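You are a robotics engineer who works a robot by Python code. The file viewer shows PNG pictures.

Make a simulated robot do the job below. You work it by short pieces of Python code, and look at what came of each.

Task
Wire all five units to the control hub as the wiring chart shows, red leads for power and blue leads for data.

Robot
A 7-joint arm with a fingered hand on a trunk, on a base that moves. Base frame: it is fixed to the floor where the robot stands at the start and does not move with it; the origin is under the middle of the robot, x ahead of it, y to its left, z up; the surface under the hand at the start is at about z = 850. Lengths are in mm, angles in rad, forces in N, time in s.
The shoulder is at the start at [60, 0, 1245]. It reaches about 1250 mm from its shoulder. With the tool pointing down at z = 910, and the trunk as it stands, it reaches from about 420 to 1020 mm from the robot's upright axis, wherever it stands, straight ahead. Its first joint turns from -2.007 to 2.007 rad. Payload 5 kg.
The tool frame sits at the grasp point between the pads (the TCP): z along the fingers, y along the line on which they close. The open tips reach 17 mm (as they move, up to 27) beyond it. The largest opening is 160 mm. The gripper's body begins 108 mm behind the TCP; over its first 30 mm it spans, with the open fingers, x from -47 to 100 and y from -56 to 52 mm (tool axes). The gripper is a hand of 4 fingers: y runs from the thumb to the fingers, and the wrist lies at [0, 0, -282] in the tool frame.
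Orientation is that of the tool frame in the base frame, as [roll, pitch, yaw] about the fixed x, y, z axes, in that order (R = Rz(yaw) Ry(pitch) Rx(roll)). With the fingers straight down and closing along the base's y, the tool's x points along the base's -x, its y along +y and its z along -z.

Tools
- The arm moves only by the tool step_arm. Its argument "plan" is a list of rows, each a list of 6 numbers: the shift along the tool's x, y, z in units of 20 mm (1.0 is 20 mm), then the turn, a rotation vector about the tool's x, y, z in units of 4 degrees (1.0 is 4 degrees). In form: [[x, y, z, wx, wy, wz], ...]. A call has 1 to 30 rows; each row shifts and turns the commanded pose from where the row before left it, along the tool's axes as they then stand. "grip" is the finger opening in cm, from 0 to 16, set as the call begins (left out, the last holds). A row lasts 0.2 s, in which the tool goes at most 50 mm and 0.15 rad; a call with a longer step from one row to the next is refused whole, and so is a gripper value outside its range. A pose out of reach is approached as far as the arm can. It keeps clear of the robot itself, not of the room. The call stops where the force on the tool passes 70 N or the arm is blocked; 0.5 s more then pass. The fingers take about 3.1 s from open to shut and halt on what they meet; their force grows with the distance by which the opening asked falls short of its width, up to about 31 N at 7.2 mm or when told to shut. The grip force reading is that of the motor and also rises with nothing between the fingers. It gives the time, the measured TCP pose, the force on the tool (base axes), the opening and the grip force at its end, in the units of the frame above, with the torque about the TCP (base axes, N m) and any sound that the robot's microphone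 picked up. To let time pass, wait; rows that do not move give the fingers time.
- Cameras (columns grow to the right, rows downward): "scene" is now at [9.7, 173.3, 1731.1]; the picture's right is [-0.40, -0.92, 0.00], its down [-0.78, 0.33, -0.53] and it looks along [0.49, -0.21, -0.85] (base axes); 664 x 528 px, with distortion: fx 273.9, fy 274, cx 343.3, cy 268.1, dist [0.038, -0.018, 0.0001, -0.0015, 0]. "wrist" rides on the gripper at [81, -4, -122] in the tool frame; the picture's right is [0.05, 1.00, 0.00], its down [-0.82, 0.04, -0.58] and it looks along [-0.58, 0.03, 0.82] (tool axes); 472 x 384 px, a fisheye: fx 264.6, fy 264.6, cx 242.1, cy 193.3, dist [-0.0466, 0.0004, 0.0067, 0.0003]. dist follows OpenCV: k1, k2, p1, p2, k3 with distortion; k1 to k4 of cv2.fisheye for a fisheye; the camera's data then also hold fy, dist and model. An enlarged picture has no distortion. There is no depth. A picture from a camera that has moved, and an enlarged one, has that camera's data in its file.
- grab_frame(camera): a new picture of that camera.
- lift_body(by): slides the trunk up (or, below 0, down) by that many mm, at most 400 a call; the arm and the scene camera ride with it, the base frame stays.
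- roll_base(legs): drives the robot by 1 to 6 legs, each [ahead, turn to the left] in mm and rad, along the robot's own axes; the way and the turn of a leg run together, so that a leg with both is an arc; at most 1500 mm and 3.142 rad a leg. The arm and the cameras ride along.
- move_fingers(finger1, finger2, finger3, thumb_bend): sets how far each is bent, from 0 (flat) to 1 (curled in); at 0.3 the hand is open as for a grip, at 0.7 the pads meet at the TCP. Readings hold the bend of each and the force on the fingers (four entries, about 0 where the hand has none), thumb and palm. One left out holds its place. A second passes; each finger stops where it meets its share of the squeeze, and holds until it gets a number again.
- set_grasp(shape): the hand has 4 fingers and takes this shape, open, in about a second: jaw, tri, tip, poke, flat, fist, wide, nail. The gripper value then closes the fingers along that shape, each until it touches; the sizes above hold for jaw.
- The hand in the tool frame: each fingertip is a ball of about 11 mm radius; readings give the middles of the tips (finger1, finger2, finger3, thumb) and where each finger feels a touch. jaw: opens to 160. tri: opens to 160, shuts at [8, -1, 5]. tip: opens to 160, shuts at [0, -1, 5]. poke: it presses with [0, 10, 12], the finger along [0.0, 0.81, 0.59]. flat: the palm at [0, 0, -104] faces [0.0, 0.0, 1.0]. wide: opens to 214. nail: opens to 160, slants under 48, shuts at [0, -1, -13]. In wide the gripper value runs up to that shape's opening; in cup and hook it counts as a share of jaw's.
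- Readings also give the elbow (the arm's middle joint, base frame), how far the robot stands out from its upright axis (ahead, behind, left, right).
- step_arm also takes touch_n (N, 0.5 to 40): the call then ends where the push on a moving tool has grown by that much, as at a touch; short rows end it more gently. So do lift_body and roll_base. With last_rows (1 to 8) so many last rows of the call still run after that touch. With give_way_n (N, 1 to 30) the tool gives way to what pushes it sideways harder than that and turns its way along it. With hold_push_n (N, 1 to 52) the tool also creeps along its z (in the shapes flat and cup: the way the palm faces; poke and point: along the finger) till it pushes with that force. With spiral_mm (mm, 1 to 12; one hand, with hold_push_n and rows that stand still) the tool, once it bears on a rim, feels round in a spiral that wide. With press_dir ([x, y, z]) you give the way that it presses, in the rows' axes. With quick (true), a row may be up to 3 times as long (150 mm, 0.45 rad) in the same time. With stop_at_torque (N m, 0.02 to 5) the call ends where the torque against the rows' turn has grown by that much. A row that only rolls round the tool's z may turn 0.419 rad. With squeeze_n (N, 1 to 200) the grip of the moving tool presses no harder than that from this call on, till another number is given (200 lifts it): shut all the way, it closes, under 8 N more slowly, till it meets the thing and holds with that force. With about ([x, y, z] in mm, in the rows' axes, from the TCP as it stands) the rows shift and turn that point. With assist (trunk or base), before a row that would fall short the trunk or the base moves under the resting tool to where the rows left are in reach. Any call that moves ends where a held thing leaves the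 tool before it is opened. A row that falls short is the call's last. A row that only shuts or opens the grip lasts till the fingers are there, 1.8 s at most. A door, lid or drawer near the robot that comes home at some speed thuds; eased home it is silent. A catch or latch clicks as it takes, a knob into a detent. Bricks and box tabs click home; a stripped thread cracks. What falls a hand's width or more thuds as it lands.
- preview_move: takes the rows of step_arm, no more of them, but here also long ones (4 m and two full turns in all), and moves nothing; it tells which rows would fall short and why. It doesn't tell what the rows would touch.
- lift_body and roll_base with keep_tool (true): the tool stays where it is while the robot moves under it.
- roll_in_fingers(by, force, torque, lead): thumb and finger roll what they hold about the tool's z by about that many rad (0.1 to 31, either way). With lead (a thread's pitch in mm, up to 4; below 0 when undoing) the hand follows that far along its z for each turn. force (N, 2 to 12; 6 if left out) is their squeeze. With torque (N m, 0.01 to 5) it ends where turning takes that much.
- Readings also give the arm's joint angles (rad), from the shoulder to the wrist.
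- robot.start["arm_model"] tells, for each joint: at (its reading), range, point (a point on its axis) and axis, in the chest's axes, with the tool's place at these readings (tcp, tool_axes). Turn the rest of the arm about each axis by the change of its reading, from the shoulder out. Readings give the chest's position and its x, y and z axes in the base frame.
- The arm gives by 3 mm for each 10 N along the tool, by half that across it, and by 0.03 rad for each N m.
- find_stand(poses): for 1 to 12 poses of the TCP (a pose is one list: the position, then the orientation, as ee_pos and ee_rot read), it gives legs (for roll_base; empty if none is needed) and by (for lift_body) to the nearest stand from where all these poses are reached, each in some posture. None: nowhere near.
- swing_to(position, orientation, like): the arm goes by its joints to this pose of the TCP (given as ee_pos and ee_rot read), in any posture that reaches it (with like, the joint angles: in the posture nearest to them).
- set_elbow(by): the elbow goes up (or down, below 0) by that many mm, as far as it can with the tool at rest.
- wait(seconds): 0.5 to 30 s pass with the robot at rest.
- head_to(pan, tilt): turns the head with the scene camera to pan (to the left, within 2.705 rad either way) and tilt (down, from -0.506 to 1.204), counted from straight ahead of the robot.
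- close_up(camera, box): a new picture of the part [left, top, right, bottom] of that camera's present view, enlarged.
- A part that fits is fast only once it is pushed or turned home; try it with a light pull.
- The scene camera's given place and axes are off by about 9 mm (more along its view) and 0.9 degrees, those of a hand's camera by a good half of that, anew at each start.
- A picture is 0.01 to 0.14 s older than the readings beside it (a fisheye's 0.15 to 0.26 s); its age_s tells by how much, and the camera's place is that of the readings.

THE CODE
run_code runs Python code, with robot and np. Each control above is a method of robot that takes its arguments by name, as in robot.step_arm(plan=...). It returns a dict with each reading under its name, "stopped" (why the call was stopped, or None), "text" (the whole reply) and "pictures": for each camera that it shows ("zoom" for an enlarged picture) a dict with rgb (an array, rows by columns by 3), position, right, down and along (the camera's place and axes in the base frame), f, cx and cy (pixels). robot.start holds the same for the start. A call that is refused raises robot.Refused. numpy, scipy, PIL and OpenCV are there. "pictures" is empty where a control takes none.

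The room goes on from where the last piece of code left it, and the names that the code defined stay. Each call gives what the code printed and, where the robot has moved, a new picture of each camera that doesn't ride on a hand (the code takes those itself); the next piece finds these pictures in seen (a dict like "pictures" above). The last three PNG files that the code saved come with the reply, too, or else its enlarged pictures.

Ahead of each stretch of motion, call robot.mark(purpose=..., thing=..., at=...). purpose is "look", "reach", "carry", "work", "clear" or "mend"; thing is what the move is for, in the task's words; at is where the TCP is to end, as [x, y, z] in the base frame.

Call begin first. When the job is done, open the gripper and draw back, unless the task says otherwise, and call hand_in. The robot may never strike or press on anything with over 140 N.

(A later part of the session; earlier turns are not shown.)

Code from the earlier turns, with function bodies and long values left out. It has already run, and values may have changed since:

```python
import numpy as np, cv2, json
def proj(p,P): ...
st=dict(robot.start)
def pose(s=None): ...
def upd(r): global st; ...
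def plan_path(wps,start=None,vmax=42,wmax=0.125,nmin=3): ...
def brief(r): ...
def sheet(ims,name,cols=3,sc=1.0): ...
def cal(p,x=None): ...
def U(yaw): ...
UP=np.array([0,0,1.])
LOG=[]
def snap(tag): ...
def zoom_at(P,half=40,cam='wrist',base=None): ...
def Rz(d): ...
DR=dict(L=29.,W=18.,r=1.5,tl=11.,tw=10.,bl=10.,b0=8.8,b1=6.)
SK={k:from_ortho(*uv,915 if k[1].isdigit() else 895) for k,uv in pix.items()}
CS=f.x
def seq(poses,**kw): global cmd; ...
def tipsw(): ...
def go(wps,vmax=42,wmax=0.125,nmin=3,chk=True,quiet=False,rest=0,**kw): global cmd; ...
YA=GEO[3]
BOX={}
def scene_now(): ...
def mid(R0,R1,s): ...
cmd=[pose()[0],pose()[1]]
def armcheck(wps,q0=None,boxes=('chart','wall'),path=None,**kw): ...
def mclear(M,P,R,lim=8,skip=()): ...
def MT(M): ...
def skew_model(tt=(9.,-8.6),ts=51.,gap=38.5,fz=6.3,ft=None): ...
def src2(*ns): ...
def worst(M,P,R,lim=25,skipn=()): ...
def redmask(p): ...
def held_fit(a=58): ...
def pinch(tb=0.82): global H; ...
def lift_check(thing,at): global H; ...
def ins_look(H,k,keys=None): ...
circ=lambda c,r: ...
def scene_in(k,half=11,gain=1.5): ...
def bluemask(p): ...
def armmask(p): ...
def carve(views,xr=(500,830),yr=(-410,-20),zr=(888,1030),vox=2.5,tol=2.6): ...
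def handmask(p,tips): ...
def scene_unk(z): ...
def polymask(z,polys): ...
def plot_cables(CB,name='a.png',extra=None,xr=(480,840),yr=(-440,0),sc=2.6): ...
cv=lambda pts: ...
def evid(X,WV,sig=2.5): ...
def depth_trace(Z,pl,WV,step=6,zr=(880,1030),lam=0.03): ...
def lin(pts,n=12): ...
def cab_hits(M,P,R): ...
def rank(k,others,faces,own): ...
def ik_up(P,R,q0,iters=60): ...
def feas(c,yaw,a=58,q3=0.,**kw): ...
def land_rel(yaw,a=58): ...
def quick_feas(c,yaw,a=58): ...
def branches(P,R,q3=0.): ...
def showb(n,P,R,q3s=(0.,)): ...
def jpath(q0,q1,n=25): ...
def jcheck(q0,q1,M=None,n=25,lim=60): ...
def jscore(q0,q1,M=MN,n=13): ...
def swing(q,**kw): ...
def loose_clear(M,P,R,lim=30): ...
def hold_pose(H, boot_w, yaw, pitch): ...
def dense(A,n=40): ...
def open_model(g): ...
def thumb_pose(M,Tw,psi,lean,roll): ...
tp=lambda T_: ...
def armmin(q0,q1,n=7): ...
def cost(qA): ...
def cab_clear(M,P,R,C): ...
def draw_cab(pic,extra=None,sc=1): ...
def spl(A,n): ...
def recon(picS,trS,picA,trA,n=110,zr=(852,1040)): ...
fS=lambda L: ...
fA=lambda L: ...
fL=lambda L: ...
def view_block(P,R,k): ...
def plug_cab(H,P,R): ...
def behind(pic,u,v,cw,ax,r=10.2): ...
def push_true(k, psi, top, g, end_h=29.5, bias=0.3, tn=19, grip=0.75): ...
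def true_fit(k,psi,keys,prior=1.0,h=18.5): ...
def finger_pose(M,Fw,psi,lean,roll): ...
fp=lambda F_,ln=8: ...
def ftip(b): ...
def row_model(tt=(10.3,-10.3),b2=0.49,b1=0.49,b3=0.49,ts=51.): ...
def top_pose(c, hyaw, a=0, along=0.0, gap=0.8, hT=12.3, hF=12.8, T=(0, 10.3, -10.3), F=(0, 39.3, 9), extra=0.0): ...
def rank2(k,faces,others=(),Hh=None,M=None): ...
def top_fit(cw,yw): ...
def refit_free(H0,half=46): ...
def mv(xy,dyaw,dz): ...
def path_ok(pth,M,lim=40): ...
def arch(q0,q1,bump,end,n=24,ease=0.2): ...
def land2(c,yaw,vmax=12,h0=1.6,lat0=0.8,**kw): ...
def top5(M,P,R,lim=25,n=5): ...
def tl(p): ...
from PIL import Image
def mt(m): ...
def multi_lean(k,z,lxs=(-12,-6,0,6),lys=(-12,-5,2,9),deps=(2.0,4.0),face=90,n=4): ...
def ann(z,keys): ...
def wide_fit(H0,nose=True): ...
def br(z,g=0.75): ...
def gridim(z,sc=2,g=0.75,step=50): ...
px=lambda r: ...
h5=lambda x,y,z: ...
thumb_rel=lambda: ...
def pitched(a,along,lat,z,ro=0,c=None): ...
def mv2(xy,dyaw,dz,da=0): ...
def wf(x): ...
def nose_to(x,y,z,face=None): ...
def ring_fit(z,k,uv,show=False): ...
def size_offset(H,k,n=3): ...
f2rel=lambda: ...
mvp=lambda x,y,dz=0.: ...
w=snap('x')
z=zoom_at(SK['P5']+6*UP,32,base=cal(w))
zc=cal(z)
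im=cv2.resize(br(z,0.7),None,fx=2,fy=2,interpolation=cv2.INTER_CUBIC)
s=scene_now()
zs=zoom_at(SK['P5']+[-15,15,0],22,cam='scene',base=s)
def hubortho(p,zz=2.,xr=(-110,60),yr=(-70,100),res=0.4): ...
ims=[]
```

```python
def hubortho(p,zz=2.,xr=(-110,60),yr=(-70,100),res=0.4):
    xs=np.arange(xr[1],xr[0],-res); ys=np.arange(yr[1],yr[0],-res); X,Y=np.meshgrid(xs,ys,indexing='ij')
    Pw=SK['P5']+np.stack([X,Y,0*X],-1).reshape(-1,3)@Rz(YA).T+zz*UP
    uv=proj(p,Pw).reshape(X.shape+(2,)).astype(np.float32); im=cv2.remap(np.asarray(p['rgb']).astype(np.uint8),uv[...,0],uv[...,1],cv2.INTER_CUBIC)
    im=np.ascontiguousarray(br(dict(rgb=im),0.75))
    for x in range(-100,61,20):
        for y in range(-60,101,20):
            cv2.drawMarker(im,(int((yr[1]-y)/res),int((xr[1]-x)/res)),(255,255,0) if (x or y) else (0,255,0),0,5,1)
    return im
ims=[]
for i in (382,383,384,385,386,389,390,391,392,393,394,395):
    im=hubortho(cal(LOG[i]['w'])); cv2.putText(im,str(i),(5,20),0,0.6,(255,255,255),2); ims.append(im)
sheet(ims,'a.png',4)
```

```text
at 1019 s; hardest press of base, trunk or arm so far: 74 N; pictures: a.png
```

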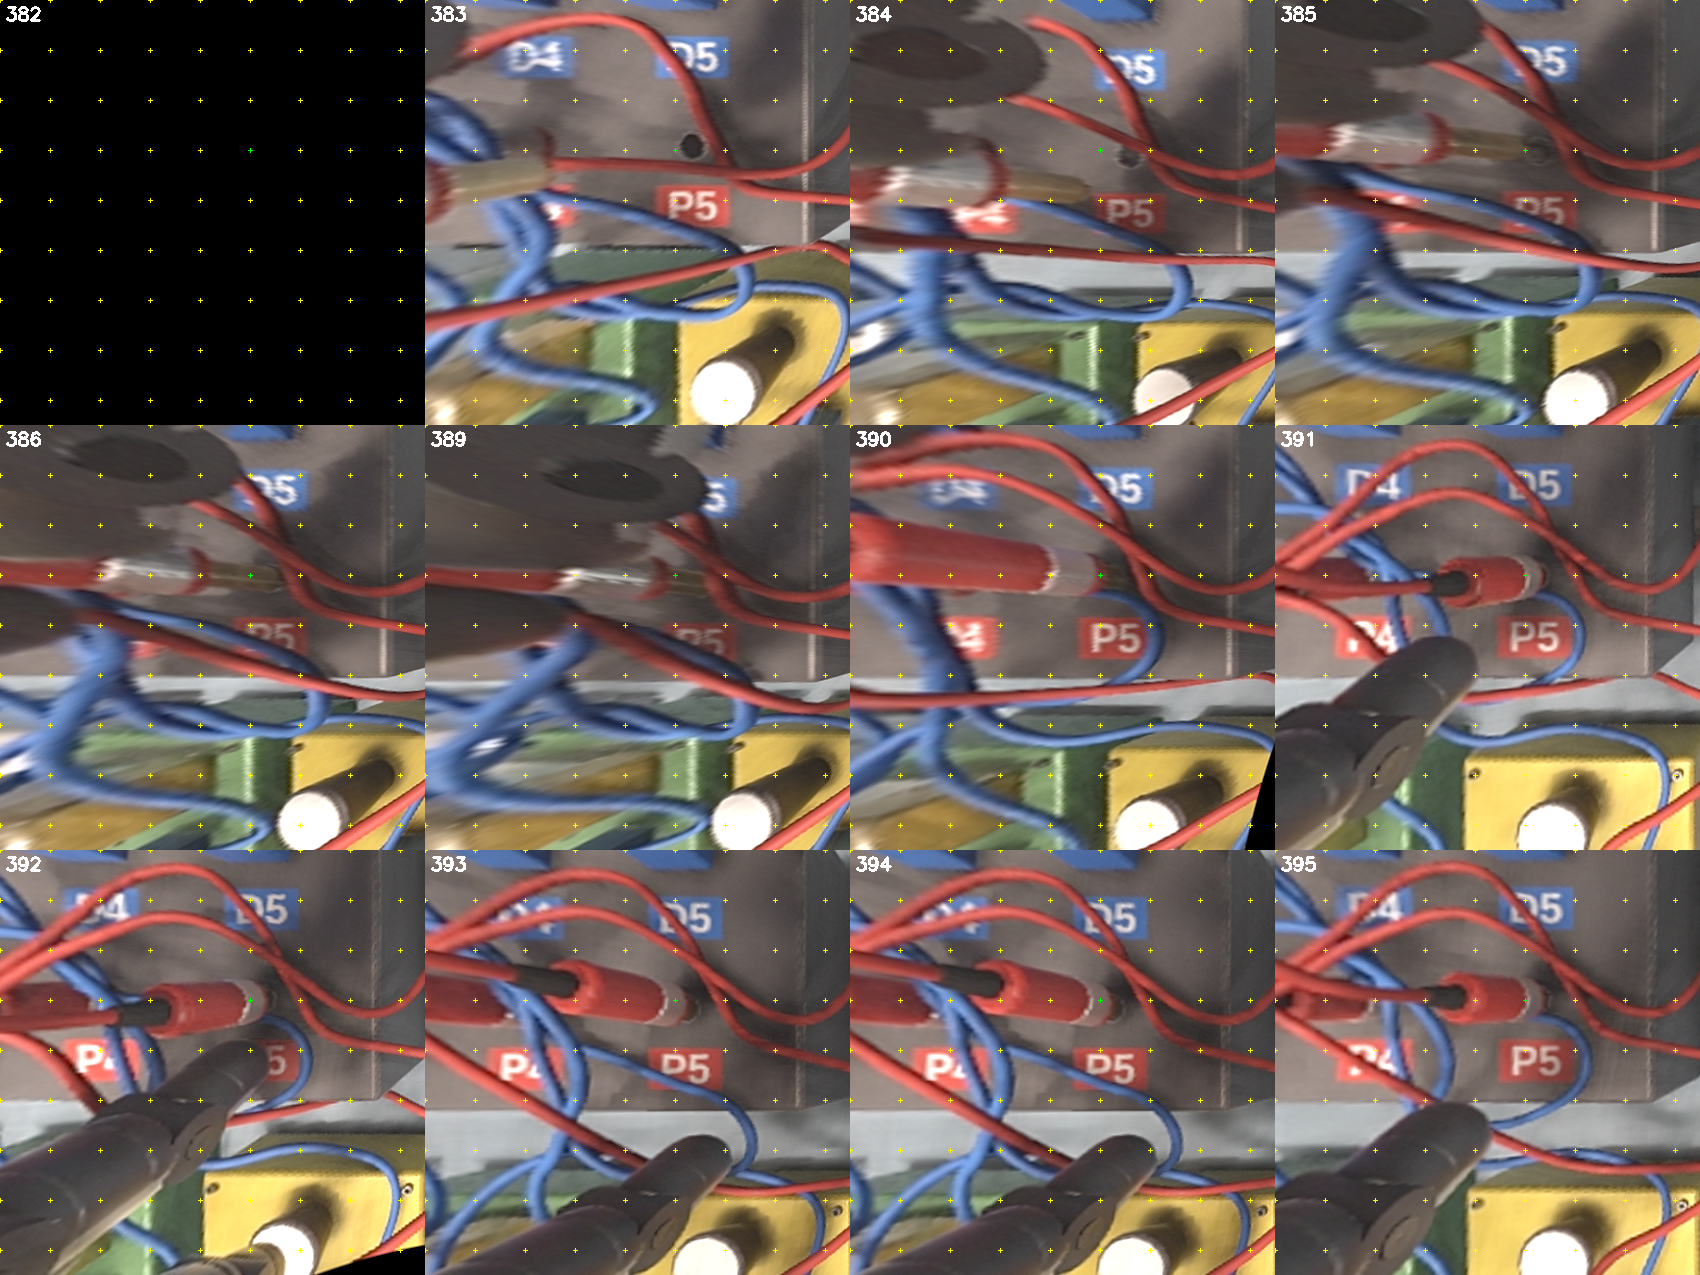

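```python
def two_pose(Tt,Ft,az,slope,lam,Tw=None,Fw=None):
    # az: hub-frame direction (deg) from finger to thumb; slope: its rise (deg); lam: lean about that line (camera side down)
    Tt=np.array(Tt,float);Ft=np.array(Ft,float); e=(Tt-Ft)/np.linalg.norm(Tt-Ft); x=np.array([1.,0,0]); x=x-e*(e@x); x/=np.linalg.norm(x); A=np.stack([x,e,np.cross(x,e)],1)
    ew=Rz(YA)@np.array([np.cos(np.radians(az))*np.cos(np.radians(slope)),np.sin(np.radians(az))*np.cos(np.radians(slope)),np.sin(np.radians(slope))])
    xw=np.cross(ew,UP); xw/=np.linalg.norm(xw); n=np.cross(xw,ew); xw=xw*np.cos(np.radians(lam))-n*np.sign(n[2])*np.sin(np.radians(lam)); B=np.stack([xw,ew,np.cross(xw,ew)],1); R=B@A.T
    return ((Tw-R@Tt) if Tw is not None else (Fw-R@Ft)),R
Tt=[0,10,-10]; Ft=[0,91,6]; Mq=skew_model(tt=(10,-10),ts=51,ft=(91,6))
hub5=lambda p:((np.array(p)-SK['P5'])@Rz(YA)).round(1)
A0=two_pose(Tt,Ft,-16,27.3,8,Fw=h5(-24,-8,25)); A1=two_pose(Tt,Ft,-16,27.3,8,Fw=h5(-24,-8,10.8)); A2=two_pose(Tt,Ft,8,27.3,8,Tw=h5(17,0,45)); A3=two_pose(Tt,Ft,8,27.3,8,Tw=h5(15,0,34))
for A in (A0,A1,A2,A3):
    print(hub5(A[0]+A[1]@Tt),hub5(A[0]+A[1]@Ft),'f1',hub5(A[0]+A[1]@[30,124,-14]),'f3',hub5(A[0]+A[1]@[-30,124,-14]),mclear(MT(Mq),*A,lim=14))
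qs=armcheck([A0,A1,A2,A3]); print(np.array(qs).round(2)[[0,-1]]); print([k for k in BOX])
```

```text
[ 46.5 -28.2  62.9] [-24.  -8.  25.] f1 [-67.  -30.3  31.1] f3 [-54.4  27.8  38.5] {'f2/hub': 10.6, 'f2/plugP5': 6.1, 'f2/bootP5': 12.3}
[ 46.5 -28.2  48.7] [-24.   -8.   10.8] f1 [-67.  -30.3  16.9] f3 [-54.4  27.8  24.3] {'f2/hub': -3.6, 'thumb/plugD5': 11.1, 'f2/plugP5': 6.1}
[17. -0. 45.] [-55.7 -10.2   7.1] f1 [-85.9 -48.1  13.2] f3 [-98.   10.2  20.7] {'f2/hub': 4.6, 'thumb/plugP5': 2.3, 'thumb/bootP5': 1.1}
[15. -0. 34.] [-57.7 -10.2  -3.9] f1 [-87.9 -48.1   2.2] f3 [-100.    10.2    9.7] {'f2/hub': 4.9, 'f3/bulb': 4.9, 'thumb/plugP5': -4.8, 'thumb/bootP5': -0.9}
arm axis distances {} end q [ 1.1   1.29  0.88  1.78  1.76 -0.54  0.43] elbow [ 310. -420. 1503.]
[[ 1.09  1.24  0.9   1.71  1.91 -0.67  0.74]
 [ 1.1   1.29  0.88  1.78  1.76 -0.54  0.43]]
['hub', 'unitG', 'post1', 'post2', 'plate', 'unitC', 'lens', 'unitU', 'motor', 'unitL', 'bulb', 'unitH', 'fins', 'backboard', 'wall', 'table', 'board', 'chart', 'chartfoot', 'plugGd', 'looseR3l', 'looseR3r', 'plugD1', 'plugCd', 'plugD4', 'plugUd', 'plugD2', 'plugLd', 'plugD5', 'plugD3', 'gussetL', 'gussetR', 'plugHd', 'bootGd', 'bootCd', 'bootUd', 'bootLd', 'bootHd', 'bootD1', 'bootD2', 'bootD3', 'bootD4', 'bootD5', 'plugGp', 'bootGp', 'plugCp', 'bootCp', 'plugP1', 'bootP1', 'plugP2', 'bootP2', 'plugHp', 'bootHp', 'plugP4', 'bootP4', 'plugLp', 'bootLp', 'plugP3', 'bootP3', 'plugP5', 'bootP5']
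at 1019 s; hardest press of base, trunk or arm so far: 74 N; pictures: none, as the robot has not moved
```

```python
robot.mark(purpose='mend',thing='blue lead under the red plug at P5',at=[float(v) for v in A1[0]])
r=upd(robot.move_fingers(finger1=0,finger2=0.3,finger3=0,thumb_bend=0.82)); brief(r)
print(st['fingertips'])
Tt=np.array(st['fingertips'][3]); Ft=np.array(st['fingertips'][1])
A0=two_pose(Tt,Ft,-16,27.3,8,Fw=h5(-24,-8,27)); Am=(0.5*(cmd[0]+A0[0])+UP*6,mid(cmd[1],A0[1],0.6))
for p,R in plan_path([Am,A0],vmax=12,wmax=0.06): print(hub5(p+R@Tt),hub5(p+R@Ft))
```

```text
t 1020.3 stop None pos [707.7, -279.8, 974.3] F [0.05, 0.08, -0.15] T [-0.01, -0.01, -0.03] q [1.11, 1.255, 0.92, 1.7, 1.97, -0.733, 0.695]
   bend [0.0, 0.35, 0.0, 0.73] ff [0.0, 0.0, 0.0, 0.0, 0.0, 0.0] tips [-0.4, 80.2, 8.3] [0.0, 2.1, -7.2] err [-0.51  0.88  0.2 ] [-0.03  0.07 -0.37]
   >> hardest press of base, trunk or arm so far: 74 N
   >> stops so far: 1
[[29.1, 126.4, -16.1], [-0.4, 80.2, 8.3], [-30.0, 127.0, -17.9], [0.0, 2.1, -7.2]]
[ 22.9 -32.5  70.3] [-49.4  -9.2  46.5]
[ 27.5 -31.4  71.4] [-43.9  -9.   44.1]
[ 33.6 -29.9  70.9] [-36.5  -8.7  39.5]
[ 40.3 -28.4  66.4] [-28.5  -8.2  31.6]
[ 44.  -27.5  63.5] [-24.  -8.  27.]
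at 1020 s; hardest press of base, trunk or arm so far: 74 N; pictures: scene
```

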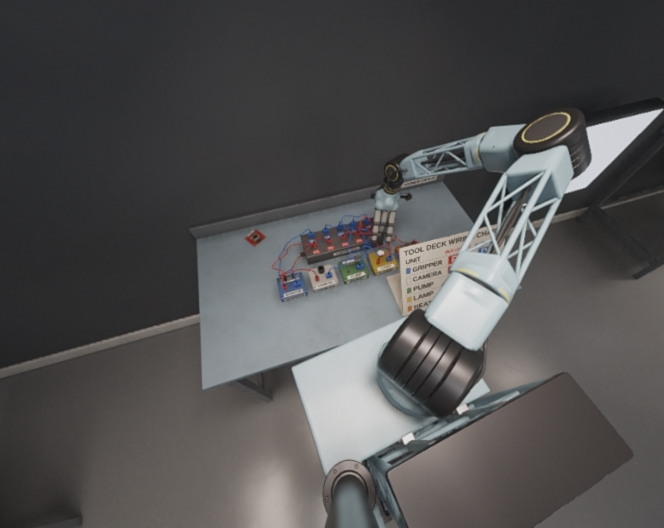

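```python
Tt=np.array([0,9.,-10]); Ft=np.array([0,89,6.5])
A0=two_pose(Tt,Ft,-16,27.3,8,Fw=h5(-25,-8,27)); Am=(0.5*(cmd[0]+A0[0])+UP*6,mid(cmd[1],A0[1],0.6))
r=go([Am,A0],vmax=12,wmax=0.06,rest=2,squeeze_n=200)
w=snap('sw3'); wc=cal(w); z=zoom_at(SK['P5']+h5(-15,0,10)-SK['P5'],70,base=wc); print(st['fingertips'],[hub5(t) for t in tipsw()])
zc=cal(z); im=np.ascontiguousarray(br(z,0.8))
for P_,c_ in ((SK['P5'],(0,255,0)),(tipsw()[1]*[1,1,0]+SK['P5'][2]*UP,(255,255,0)),(tipsw()[1],(0,255,255))):
    u=proj(zc,P_)[0]; cv2.drawMarker(im,(int(u[0]),int(u[1])),c_,0,10,1)
sheet([w,im],'a.png',2)
```

```text
t 1022.1 stop None pos [740.5, -280.8, 969.7] F [0.18, -0.11, -0.12] T [0.01, 0.0, -0.04] q [1.033, 1.194, 0.813, 1.756, 1.721, -0.527, 0.932]
   bend [0.0, 0.3, 0.0, 0.82] ff [0.0, 0.1, 0.0, 0.0, 0.0, 0.0] tips [0.4, 89.8, 5.3] [-0.5, 10.0, -11.0] err [-0.5   0.36  1.05] [ 0.17  0.15 -0.21]
   >> joints allow a turn about the tool's z of: [2.793, -3.84]
   >> hardest press of base, trunk or arm so far: 74 N
   >> stops so far: 1
[[29.1, 126.4, -16.1], [0.4, 89.8, 5.3], [-30.0, 127.0, -17.9], [-0.5, 10.0, -11.0]] [array([-73.2, -27.8,  36.3]), array([-26.7,  -7.6,  29.2]), array([-61.6,  29.5,  45.2]), array([ 43.1, -27. ,  66.3])]
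at 1022 s; hardest press of base, trunk or arm so far: 74 N; pictures: scene, a.png
```

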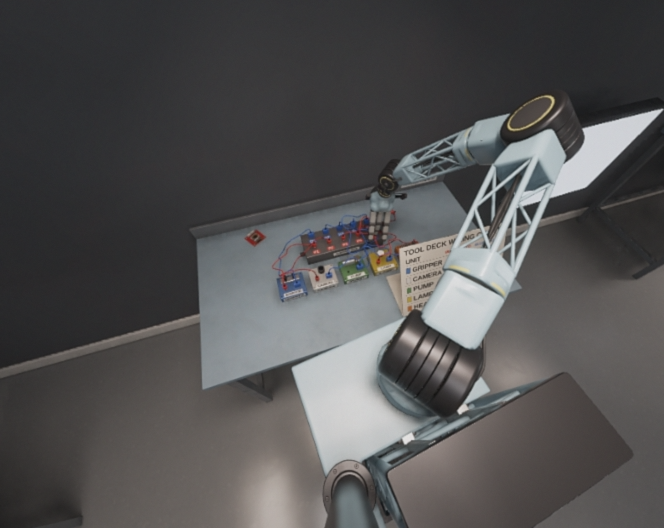

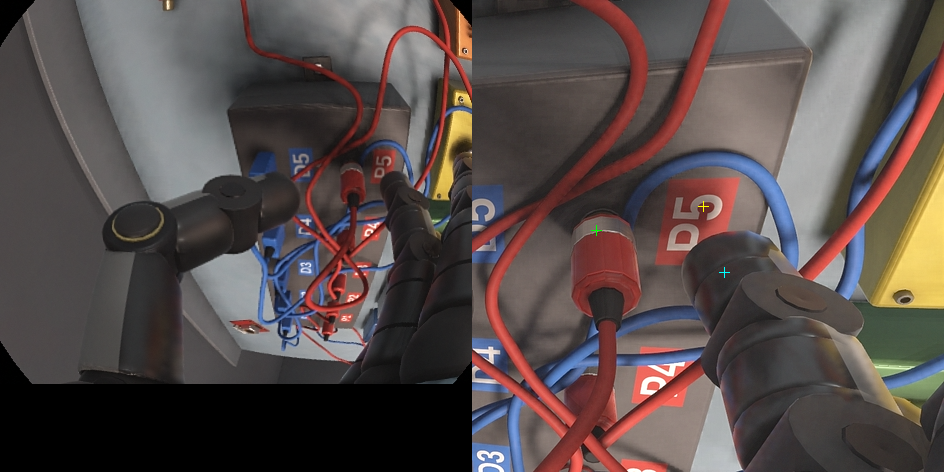

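```python
Tt=np.array(st['fingertips'][3]); Ft=np.array(st['fingertips'][1]); off=pose()[0]-cmd[0]
Rc=cmd[1]; f0=hub5(tipsw()[1]); p0=cmd[0]
path=[(p0+Rz(YA)@np.array([0.7,-0.4,0])*min(1,i/3)-UP*d,Rc) for i,d in enumerate((3,7,11,14,16,17.5,18.5),1)]
r=seq(path,touch_n=3); print([hub5(t) for t in tipsw()])
w=snap('sw3'); z=zoom_at(h5(-15,0,10),70,base=cal(w)); sheet([w,br(z,0.8)],'a.png',2)
```

```text
t 1024.0 stop None pos [741.7, -281.0, 952.0] F [0.6, 0.0, -0.6] T [0.0, 0.01, -0.03] q [1.019, 1.216, 0.792, 1.74, 1.696, -0.511, 0.948]
   bend [0.0, 0.3, 0.0, 0.82] ff [0.1, 0.1, 0.1, 0.1, 0.0, 0.0] tips [0.4, 89.8, 5.3] [-0.5, 10.0, -11.0] err [0.05 0.64 1.85] [ 0.21  0.26 -0.2 ]
   >> joints allow a turn about the tool's z of: [2.793, -3.84]
   >> hardest press of base, trunk or arm so far: 74 N
   >> stops so far: 1
[array([-72.1, -27.9,  18.8]), array([-25.6,  -7.7,  11.7]), array([-60.4,  29.4,  27.8]), array([ 44.4, -27.1,  48.6])]
at 1024 s; hardest press of base, trunk or arm so far: 74 N; pictures: scene, a.png
```

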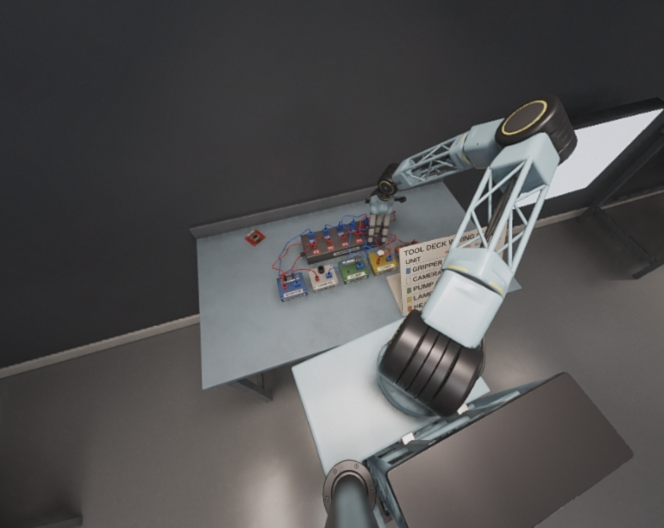

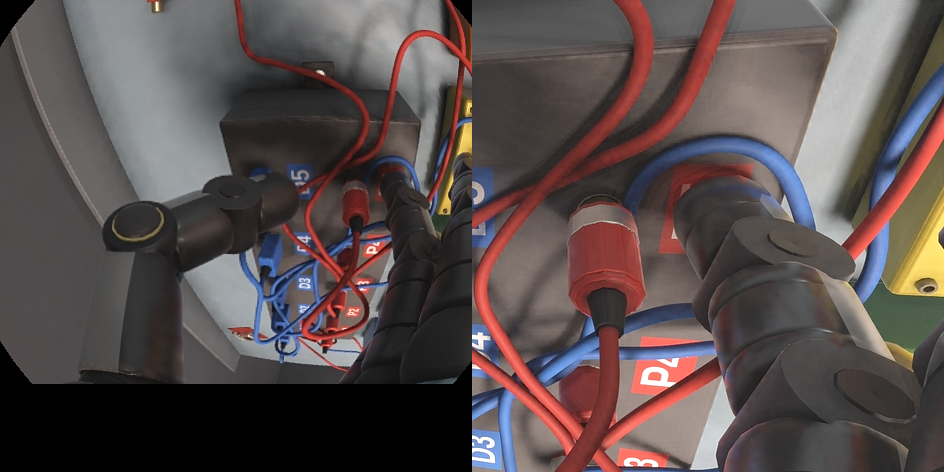

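```python
off=np.array([0.05,0.5,1.6])
fpts=[(-27,-7.8,10.9),(-31,-8.2,10.8),(-36,-8.6,10.8),(-41,-9,10.8),(-45.5,-9.4,10.3),(-49,-9.7,9),(-51,-9.9,7.8),(-52,-10,7.2)]
azs=[-15,-13,-9.5,-5.5,-1.5,2.5,5.5,7]; path=[]
for i,(f,a) in enumerate(zip(fpts,azs)):
    p,R=two_pose(Tt,Ft,a,27.3+0.9*(i+1)/8,8,Fw=h5(*f)); path.append((p-off,R)); print(hub5(p+R@Tt),hub5(p+R@Ft))
r=seq(path+[path[-1]]*2,touch_n=6); print([hub5(t) for t in tipsw()])
w=snap('sw3'); z=zoom_at(h5(-15,0,15),70,base=cal(w)); sheet([w,br(z,0.8)],'a.png',2)
```

```text
[ 42.8 -26.5  48.4] [-27.   -7.8  10.9]
[ 39.4 -24.4  48.4] [-31.   -8.2  10.8]
[ 35.2 -20.5  48.6] [-36.   -8.6  10.8]
[ 30.8 -15.9  48.7] [-41.   -9.   10.8]
[ 26.5 -11.3  48.4] [-45.5  -9.4  10.3]
[22.9 -6.6 47.2] [-49.   -9.7   9. ]
[20.5 -3.  46.1] [-51.   -9.9   7.8]
[19.2 -1.3 45.7] [-52.  -10.    7.2]
t 1026.4 stop None pos [718.9, -247.7, 949.1] F [0.44, 0.11, 0.04] T [0.0, 0.0, -0.01] q [1.096, 1.267, 0.873, 1.787, 1.754, -0.525, 0.478]
   bend [0.0, 0.3, 0.0, 0.82] ff [0.0, 0.0, 0.1, 0.0, 0.0, 0.1] tips [0.2, 90.8, 6.9] [-0.5, 10.0, -11.0] err [-1.17  0.45  1.36] [-0.11 -0.24 -0.36]
   >> joints allow a turn about the tool's z of: [3.316, -3.491]
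   >> hardest press of base, trunk or arm so far: 74 N
   >> stops so far: 1
[array([-88.7, -46.1,  12.7]), array([-53.7,  -9.4,   4.8]), array([-99.8,  11.3,  21.6]), array([18. , -1.3, 45.4])]
at 1026 s; hardest press of base, trunk or arm so far: 74 N; pictures: scene, a.png
```

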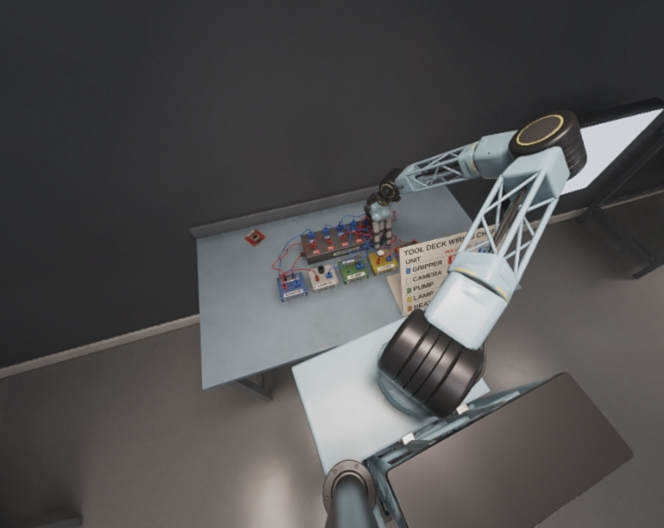

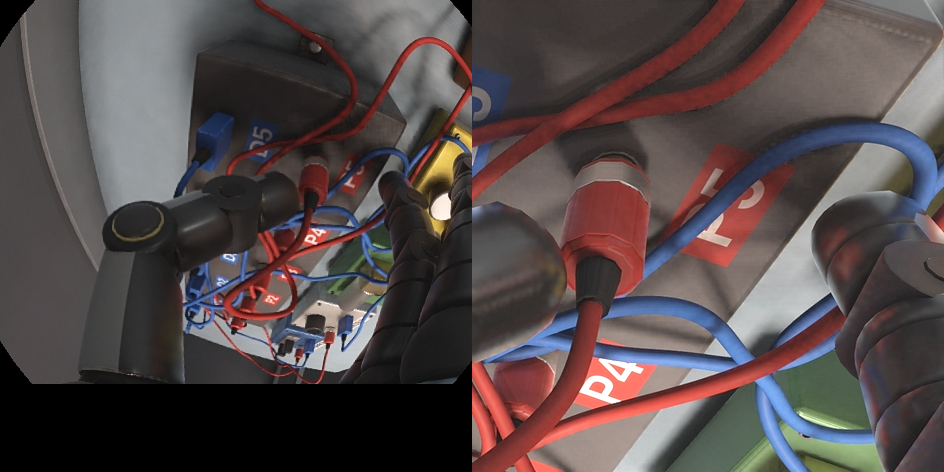

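```python
print(DR)
try:
    top,g,Hq=true_fit('P5',90,['P5'],prior=1.0)
    P,R=pose(); Tt=np.array(st['fingertips'][3]); topt=Hq['c']-14*Hq['R'][:,0]
    print('thumb - top (hub axes)',((R@(Tt-topt))@Rz(YA)).round(1),'top by readings',hub5(P+R@topt),'axis',((R@Hq['R'][:,0])@Rz(YA)).round(3))
except Exception as e: print(repr(e))
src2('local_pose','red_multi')
```

```text
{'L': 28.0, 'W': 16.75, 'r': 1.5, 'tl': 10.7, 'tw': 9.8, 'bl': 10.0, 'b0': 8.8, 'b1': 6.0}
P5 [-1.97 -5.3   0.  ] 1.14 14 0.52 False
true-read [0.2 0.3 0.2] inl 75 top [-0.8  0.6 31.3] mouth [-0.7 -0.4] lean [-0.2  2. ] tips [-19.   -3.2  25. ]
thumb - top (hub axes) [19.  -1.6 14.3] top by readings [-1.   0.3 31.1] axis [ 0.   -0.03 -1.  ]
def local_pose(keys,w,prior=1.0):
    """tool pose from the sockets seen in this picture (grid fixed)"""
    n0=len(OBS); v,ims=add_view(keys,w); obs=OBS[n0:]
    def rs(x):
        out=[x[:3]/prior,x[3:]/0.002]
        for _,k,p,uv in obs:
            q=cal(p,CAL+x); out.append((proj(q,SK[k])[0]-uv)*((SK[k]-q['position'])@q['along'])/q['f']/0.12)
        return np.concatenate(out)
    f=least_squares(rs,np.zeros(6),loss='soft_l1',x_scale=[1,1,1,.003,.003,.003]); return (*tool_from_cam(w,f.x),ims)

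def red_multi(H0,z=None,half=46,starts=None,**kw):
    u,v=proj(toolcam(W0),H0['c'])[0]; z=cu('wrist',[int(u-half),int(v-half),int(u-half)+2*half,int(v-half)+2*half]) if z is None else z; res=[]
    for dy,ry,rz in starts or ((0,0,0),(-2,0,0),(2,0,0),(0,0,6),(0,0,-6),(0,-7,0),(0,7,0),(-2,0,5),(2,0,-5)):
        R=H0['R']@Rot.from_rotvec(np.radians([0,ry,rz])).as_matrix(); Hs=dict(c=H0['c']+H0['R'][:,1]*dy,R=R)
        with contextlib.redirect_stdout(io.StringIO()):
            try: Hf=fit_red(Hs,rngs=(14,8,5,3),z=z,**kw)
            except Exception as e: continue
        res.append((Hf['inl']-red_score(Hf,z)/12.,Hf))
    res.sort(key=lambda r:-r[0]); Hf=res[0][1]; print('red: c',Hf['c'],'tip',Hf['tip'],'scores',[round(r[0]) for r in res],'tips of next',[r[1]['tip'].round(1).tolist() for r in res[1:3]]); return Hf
at 1026 s; hardest press of base, trunk or arm so far: 74 N; pictures: a.png
```

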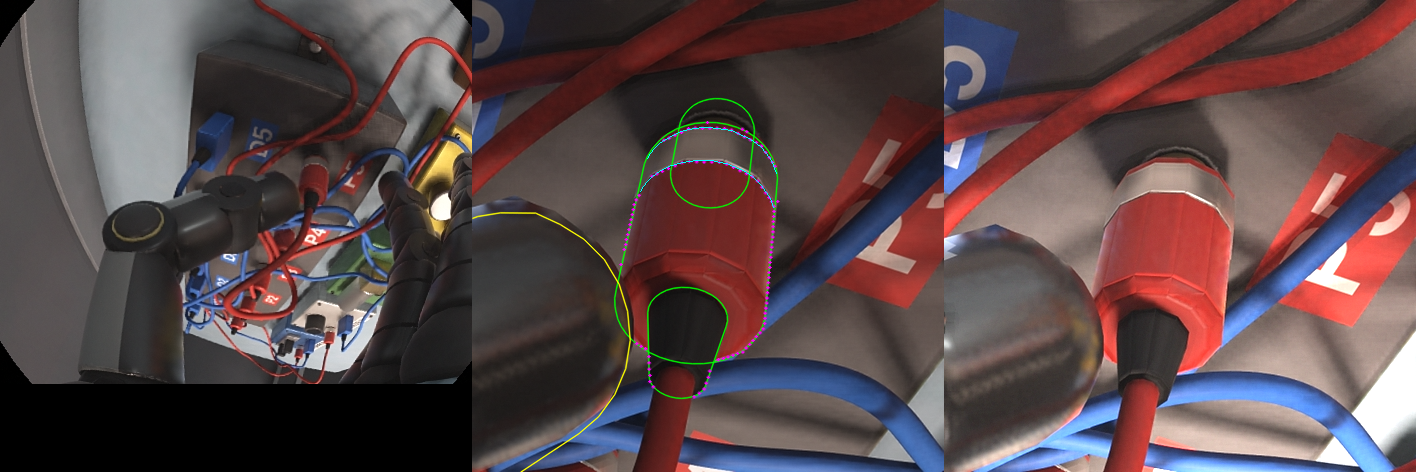

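```python
p0,Rc=cmd; dl=Rz(YA)@np.array([-3.3,0.8,0])
robot.mark(purpose='work',thing='red plug into P5',at=[float(v) for v in p0+dl-UP*12])
path=[(p0+dl*min(1,i/3)-UP*d,Rc) for i,d in enumerate((0.5,1.2,2.2,3.2,4.2,5.2,6.2,7.2),1)]
r=seq(path,touch_n=4); print([hub5(t) for t in tipsw()],'F hub',(np.array(r['force'])@Rz(YA)).round(1))
top,g,Hq=true_fit('P5',90,['P5'],prior=1.0)
P,R=pose(); Tt=np.array(st['fingertips'][3]); topt=Hq['c']-14*Hq['R'][:,0]
print('thumb - top (hub axes)',((R@(Tt-topt))@Rz(YA)).round(1),'top by readings',hub5(P+R@topt),'axis',((R@Hq['R'][:,0])@Rz(YA)).round(3))
```

```text
t 1028.5 stop None pos [716.4, -247.1, 942.5] F [2.1, 0.1, 0.8] T [0.03, 0.04, -0.05] q [1.093, 1.272, 0.862, 1.789, 1.742, -0.517, 0.489]
   bend [0.0, 0.3, 0.0, 0.82] ff [0.1, 0.0, 0.0, 0.0, 1.1, 0.1] tips [0.2, 90.8, 6.9] [-0.4, 11.7, -14.2] err [-0.48 -0.1   1.96] [-0.24 -0.08 -0.45]
   >> touch: [-, -, -, [-1.2, 21.2, -6.9]]
   >> joints allow a turn about the tool's z of: [3.316, -3.491]
   >> hardest press of base, trunk or arm so far: 74 N
   >> stops so far: 1
[array([-91.4, -45.6,   6.5]), array([-56.4,  -9. ,  -1.5]), array([-102.4,   11.8,   15.3]), array([13. , -1.8, 41.4])] F hub [2.1 0.3 0.8]
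P5 none
true-read [-0.9  0.3  0.7] inl 77 top [-4.5  0.9 31.2] mouth [-1.9 -0.4] lean [-4.7  2.4] tips [-23.9  -2.9  20.3]
thumb - top (hub axes) [16.6 -2.2 10.9] top by readings [-3.6  0.3 30.5] axis [ 0.09 -0.03 -1.  ]
at 1029 s; hardest press of base, trunk or arm so far: 74 N; pictures: scene, a.png
```

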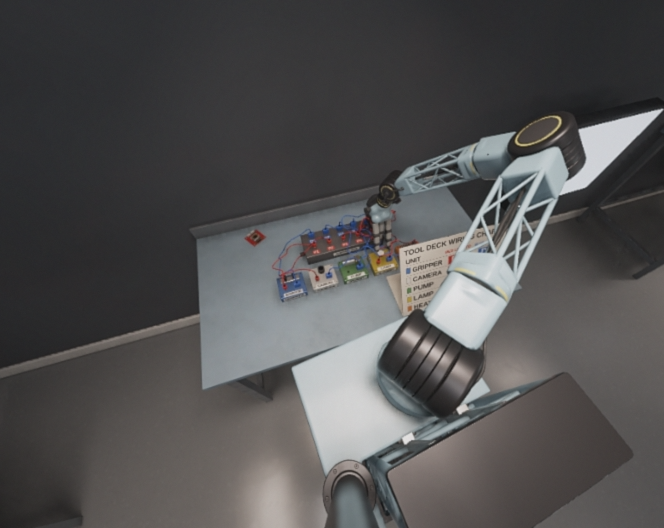

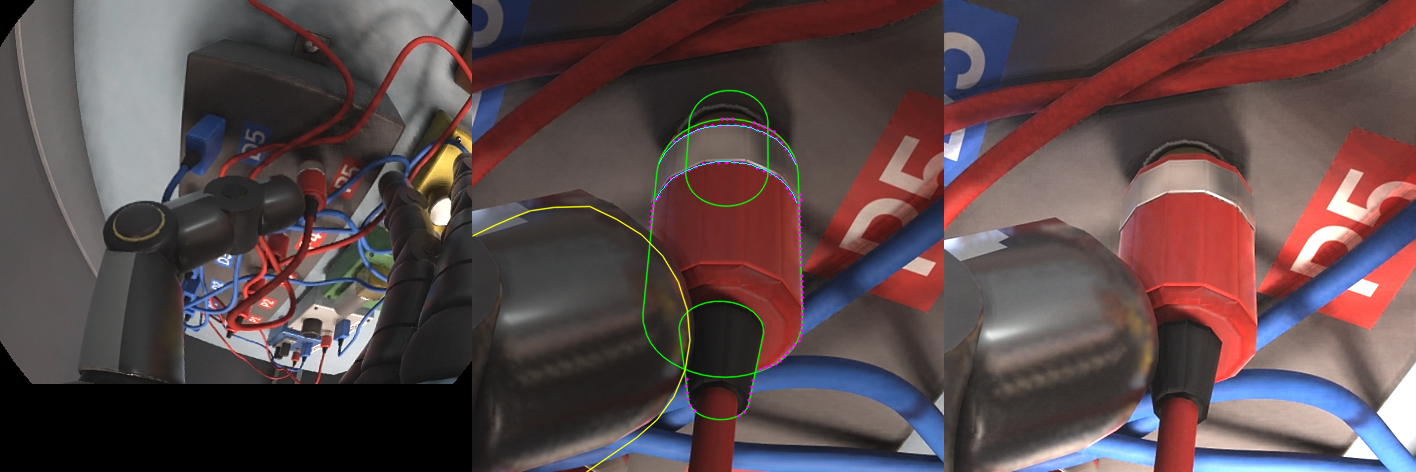

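```python
for n in ('bulb','hub','unitL'):
    c,h,Rb=BOX[n]; print(n,hub5(c),h)
s=scene_now(); zs=zoom_at(h5(-60,0,5),24,cam='scene',base=s); Image.fromarray(br(zs,0.8)).save('b.png')
for i in range(len(LOG)):
    if LOG[i]['tag']=='tf': print(i,LOG[i]['tips'][1],LOG[i]['tips'][3])
```

```text
bulb [-112.8   -1.9  -14.7] [14.  14.   9.5]
hub [ 21.6 132.2 -30.8] [ 64.  178.5  31. ]
unitL [-138.8   -1.9  -42.8] [48.  53.  18.6]
292 [ 0.5 22.3  6.8] [  0.3 -23.5   4.6]
293 [-0.2 10.5  4.6] [  0.2 -15.2   3.5]
294 [-0.2 10.5  4.6] [  0.2 -15.2   3.5]
295 [ 0.9 15.3  6.6] [  0.5 -16.4   4.7]
298 [-0.2 12.7  5.9] [ -0.4 -12.2   4. ]
299 [-0.1 23.4  5.7] [ -0.2 -25.7   3. ]
300 [ 0.1 23.5  5.5] [ -0.2 -25.7   3. ]
302 [ 0.1 23.2  7.3] [  0.  -23.1   5.7]
338 [ 0.3 19.8  6.3] [ -0.2 -22.8   4.5]
339 [ 0.3 19.8  6.3] [ -0.2 -22.8   4.5]
340 [ 0.3 10.6  6.6] [  0.  -12.9   3.4]
352 [-0.5 20.   7.5] [  0.4 -22.2   3.6]
353 [-0.5 20.   7.5] [  0.4 -22.2   3.6]
354 [-0.3  9.7  6.2] [  0.  -14.    4.2]
399 [ 0.2 90.8  6.9] [ -0.5  10.  -11. ]
400 [ 0.2 90.8  6.9] [ -0.4  11.7 -14.2]
at 1029 s; hardest press of base, trunk or arm so far: 74 N; pictures: b.png
```

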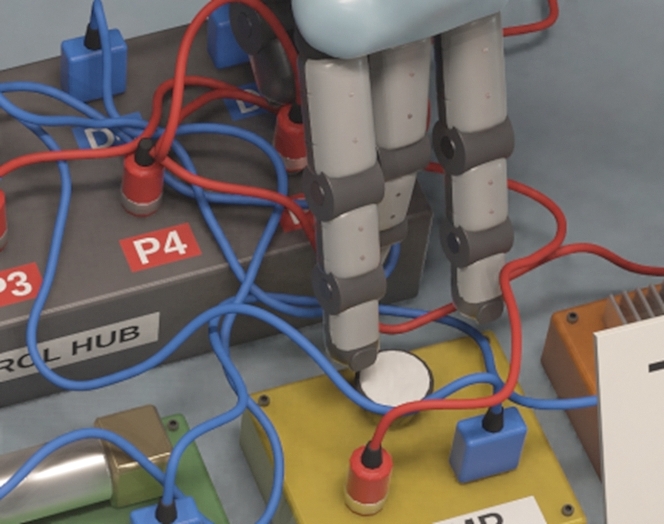

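```python
def thumb_step(dx,dy,dz,n=4,yaw=0.,tn=10,rest=1):
    p0,Rc=cmd; Tt=np.array(st['fingertips'][3]); T0=p0+Rc@Tt; path=[]
    for i in range(1,n+1):
        s_=i/n; R=Rz(np.radians(yaw)*s_)@Rc; path.append((T0+(Rz(YA)@np.array([dx,dy,0]))*s_+UP*dz*s_-R@Tt,R))
    r=seq(path+[path[-1]]*rest,touch_n=tn); print([hub5(t).tolist() for t in tipsw()],'F hub',(np.array(r.get('mean force',r['force']))@Rz(YA)).round(1)); return r
def thumb_look():
    top,g,Hq=true_fit('P5',90,['P5'],prior=1.0)
    P,R=pose(); Tt=np.array(st['fingertips'][3]); topt=Hq['c']-14*Hq['R'][:,0]
    print('thumb - top (hub axes)',((R@(Tt-topt))@Rz(YA)).round(1),'top by readings',hub5(P+R@topt),'axis',((R@Hq['R'][:,0])@Rz(YA)).round(3))
print(Rz(0.1).round(2),YA)
r=thumb_step(2.8,0.6,-2.8,n=4,yaw=-3,rest=2); thumb_look()
```

```text
[[ 1. -0.  0.]
 [ 0.  1.  0.]
 [ 0.  0.  1.]] -6.198359253456101
t 1030.2 stop None pos [718.2, -245.9, 939.8] F [0.65, 0.09, 1.24] T [0.01, 0.02, 0.0] q [1.089, 1.278, 0.859, 1.782, 1.74, -0.517, 0.489]
   bend [0.0, 0.3, 0.0, 0.85] ff [0.0, 0.1, 0.0, 0.1, 0.0, 0.0] tips [0.2, 90.8, 6.9] [0.2, 12.3, -18.6] err [-1.53  0.82  2.06] [-0.24 -0.08 -0.4 ]
   >> joints allow a turn about the tool's z of: [3.316, -3.491]
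   >> hardest press of base, trunk or arm so far: 74 N
   >> stops so far: 1
[[-89.7, -44.2, 3.8], [-54.7, -7.6, -4.2], [-100.7, 13.2, 12.6], [13.0, -1.8, 42.6]] F hub [0.6 0.2 1.2]
P5 none
true-read [-0.4  0.4  1.7] inl 75 top [-4.1  1.9 33.1] mouth [-1.6  0.5] lean [-4.5  2.4] tips [-22.5  -2.1  20.6]
thumb - top (hub axes) [16.9 -3.  11.2] top by readings [-3.8  1.2 31.4] axis [ 0.08 -0.04 -1.  ]
at 1030 s; hardest press of base, trunk or arm so far: 74 N; pictures: scene, a.png
```

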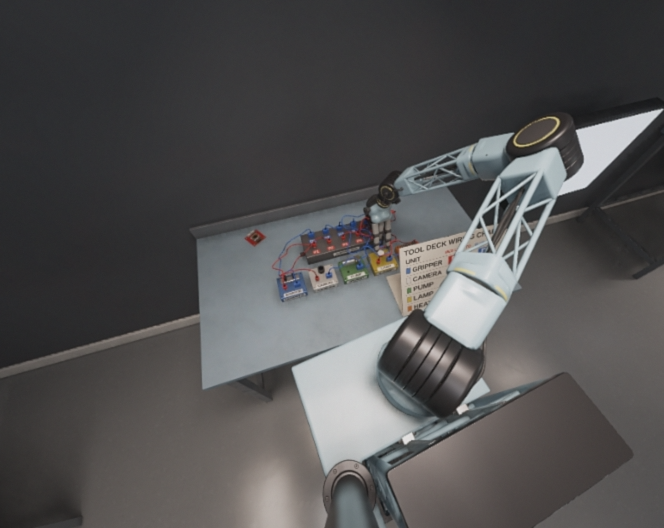

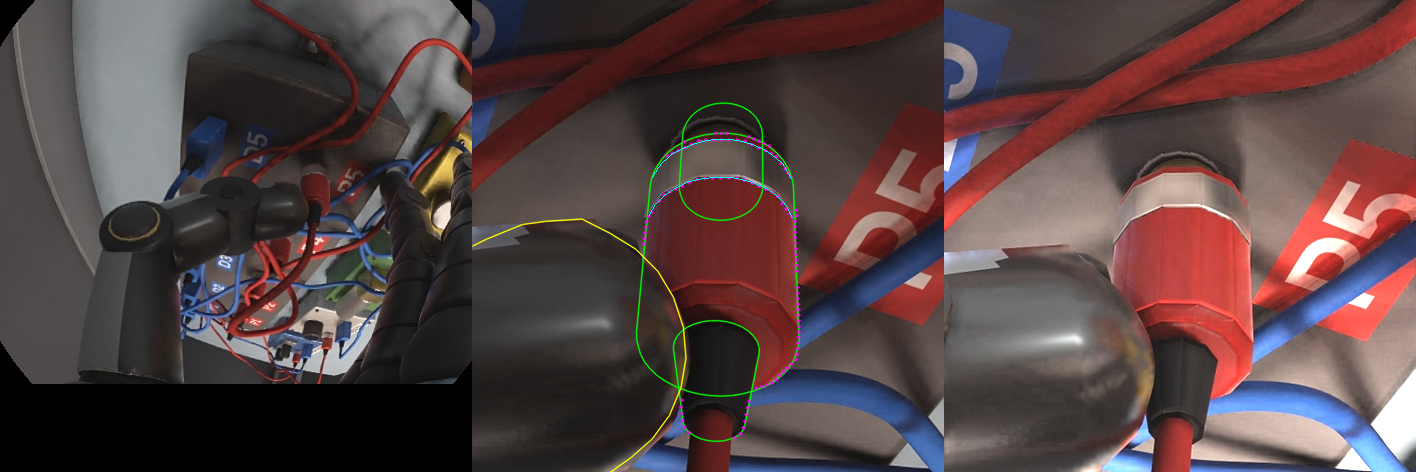

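```python
s=scene_now(); zs=zoom_at(h5(-55,75,0),30,cam='scene',base=s); Image.fromarray(gridim(zs)).save('b.png'); zsA=cal(zs,CS)
w=snap('x'); wc=cal(w); z=zoom_at(h5(-45,35,0),90,base=wc); Image.fromarray(gridim(z)).save('a.png'); zwA=cal(z)
Image.fromarray(cv2.resize(br(LOG[395]['w'],0.8)[60:340,170:472],None,fx=4,fy=4,interpolation=cv2.INTER_CUBIC)).save('c.png')
```

```text
at 1030 s; hardest press of base, trunk or arm so far: 74 N; pictures: b.png, a.png, c.png
```

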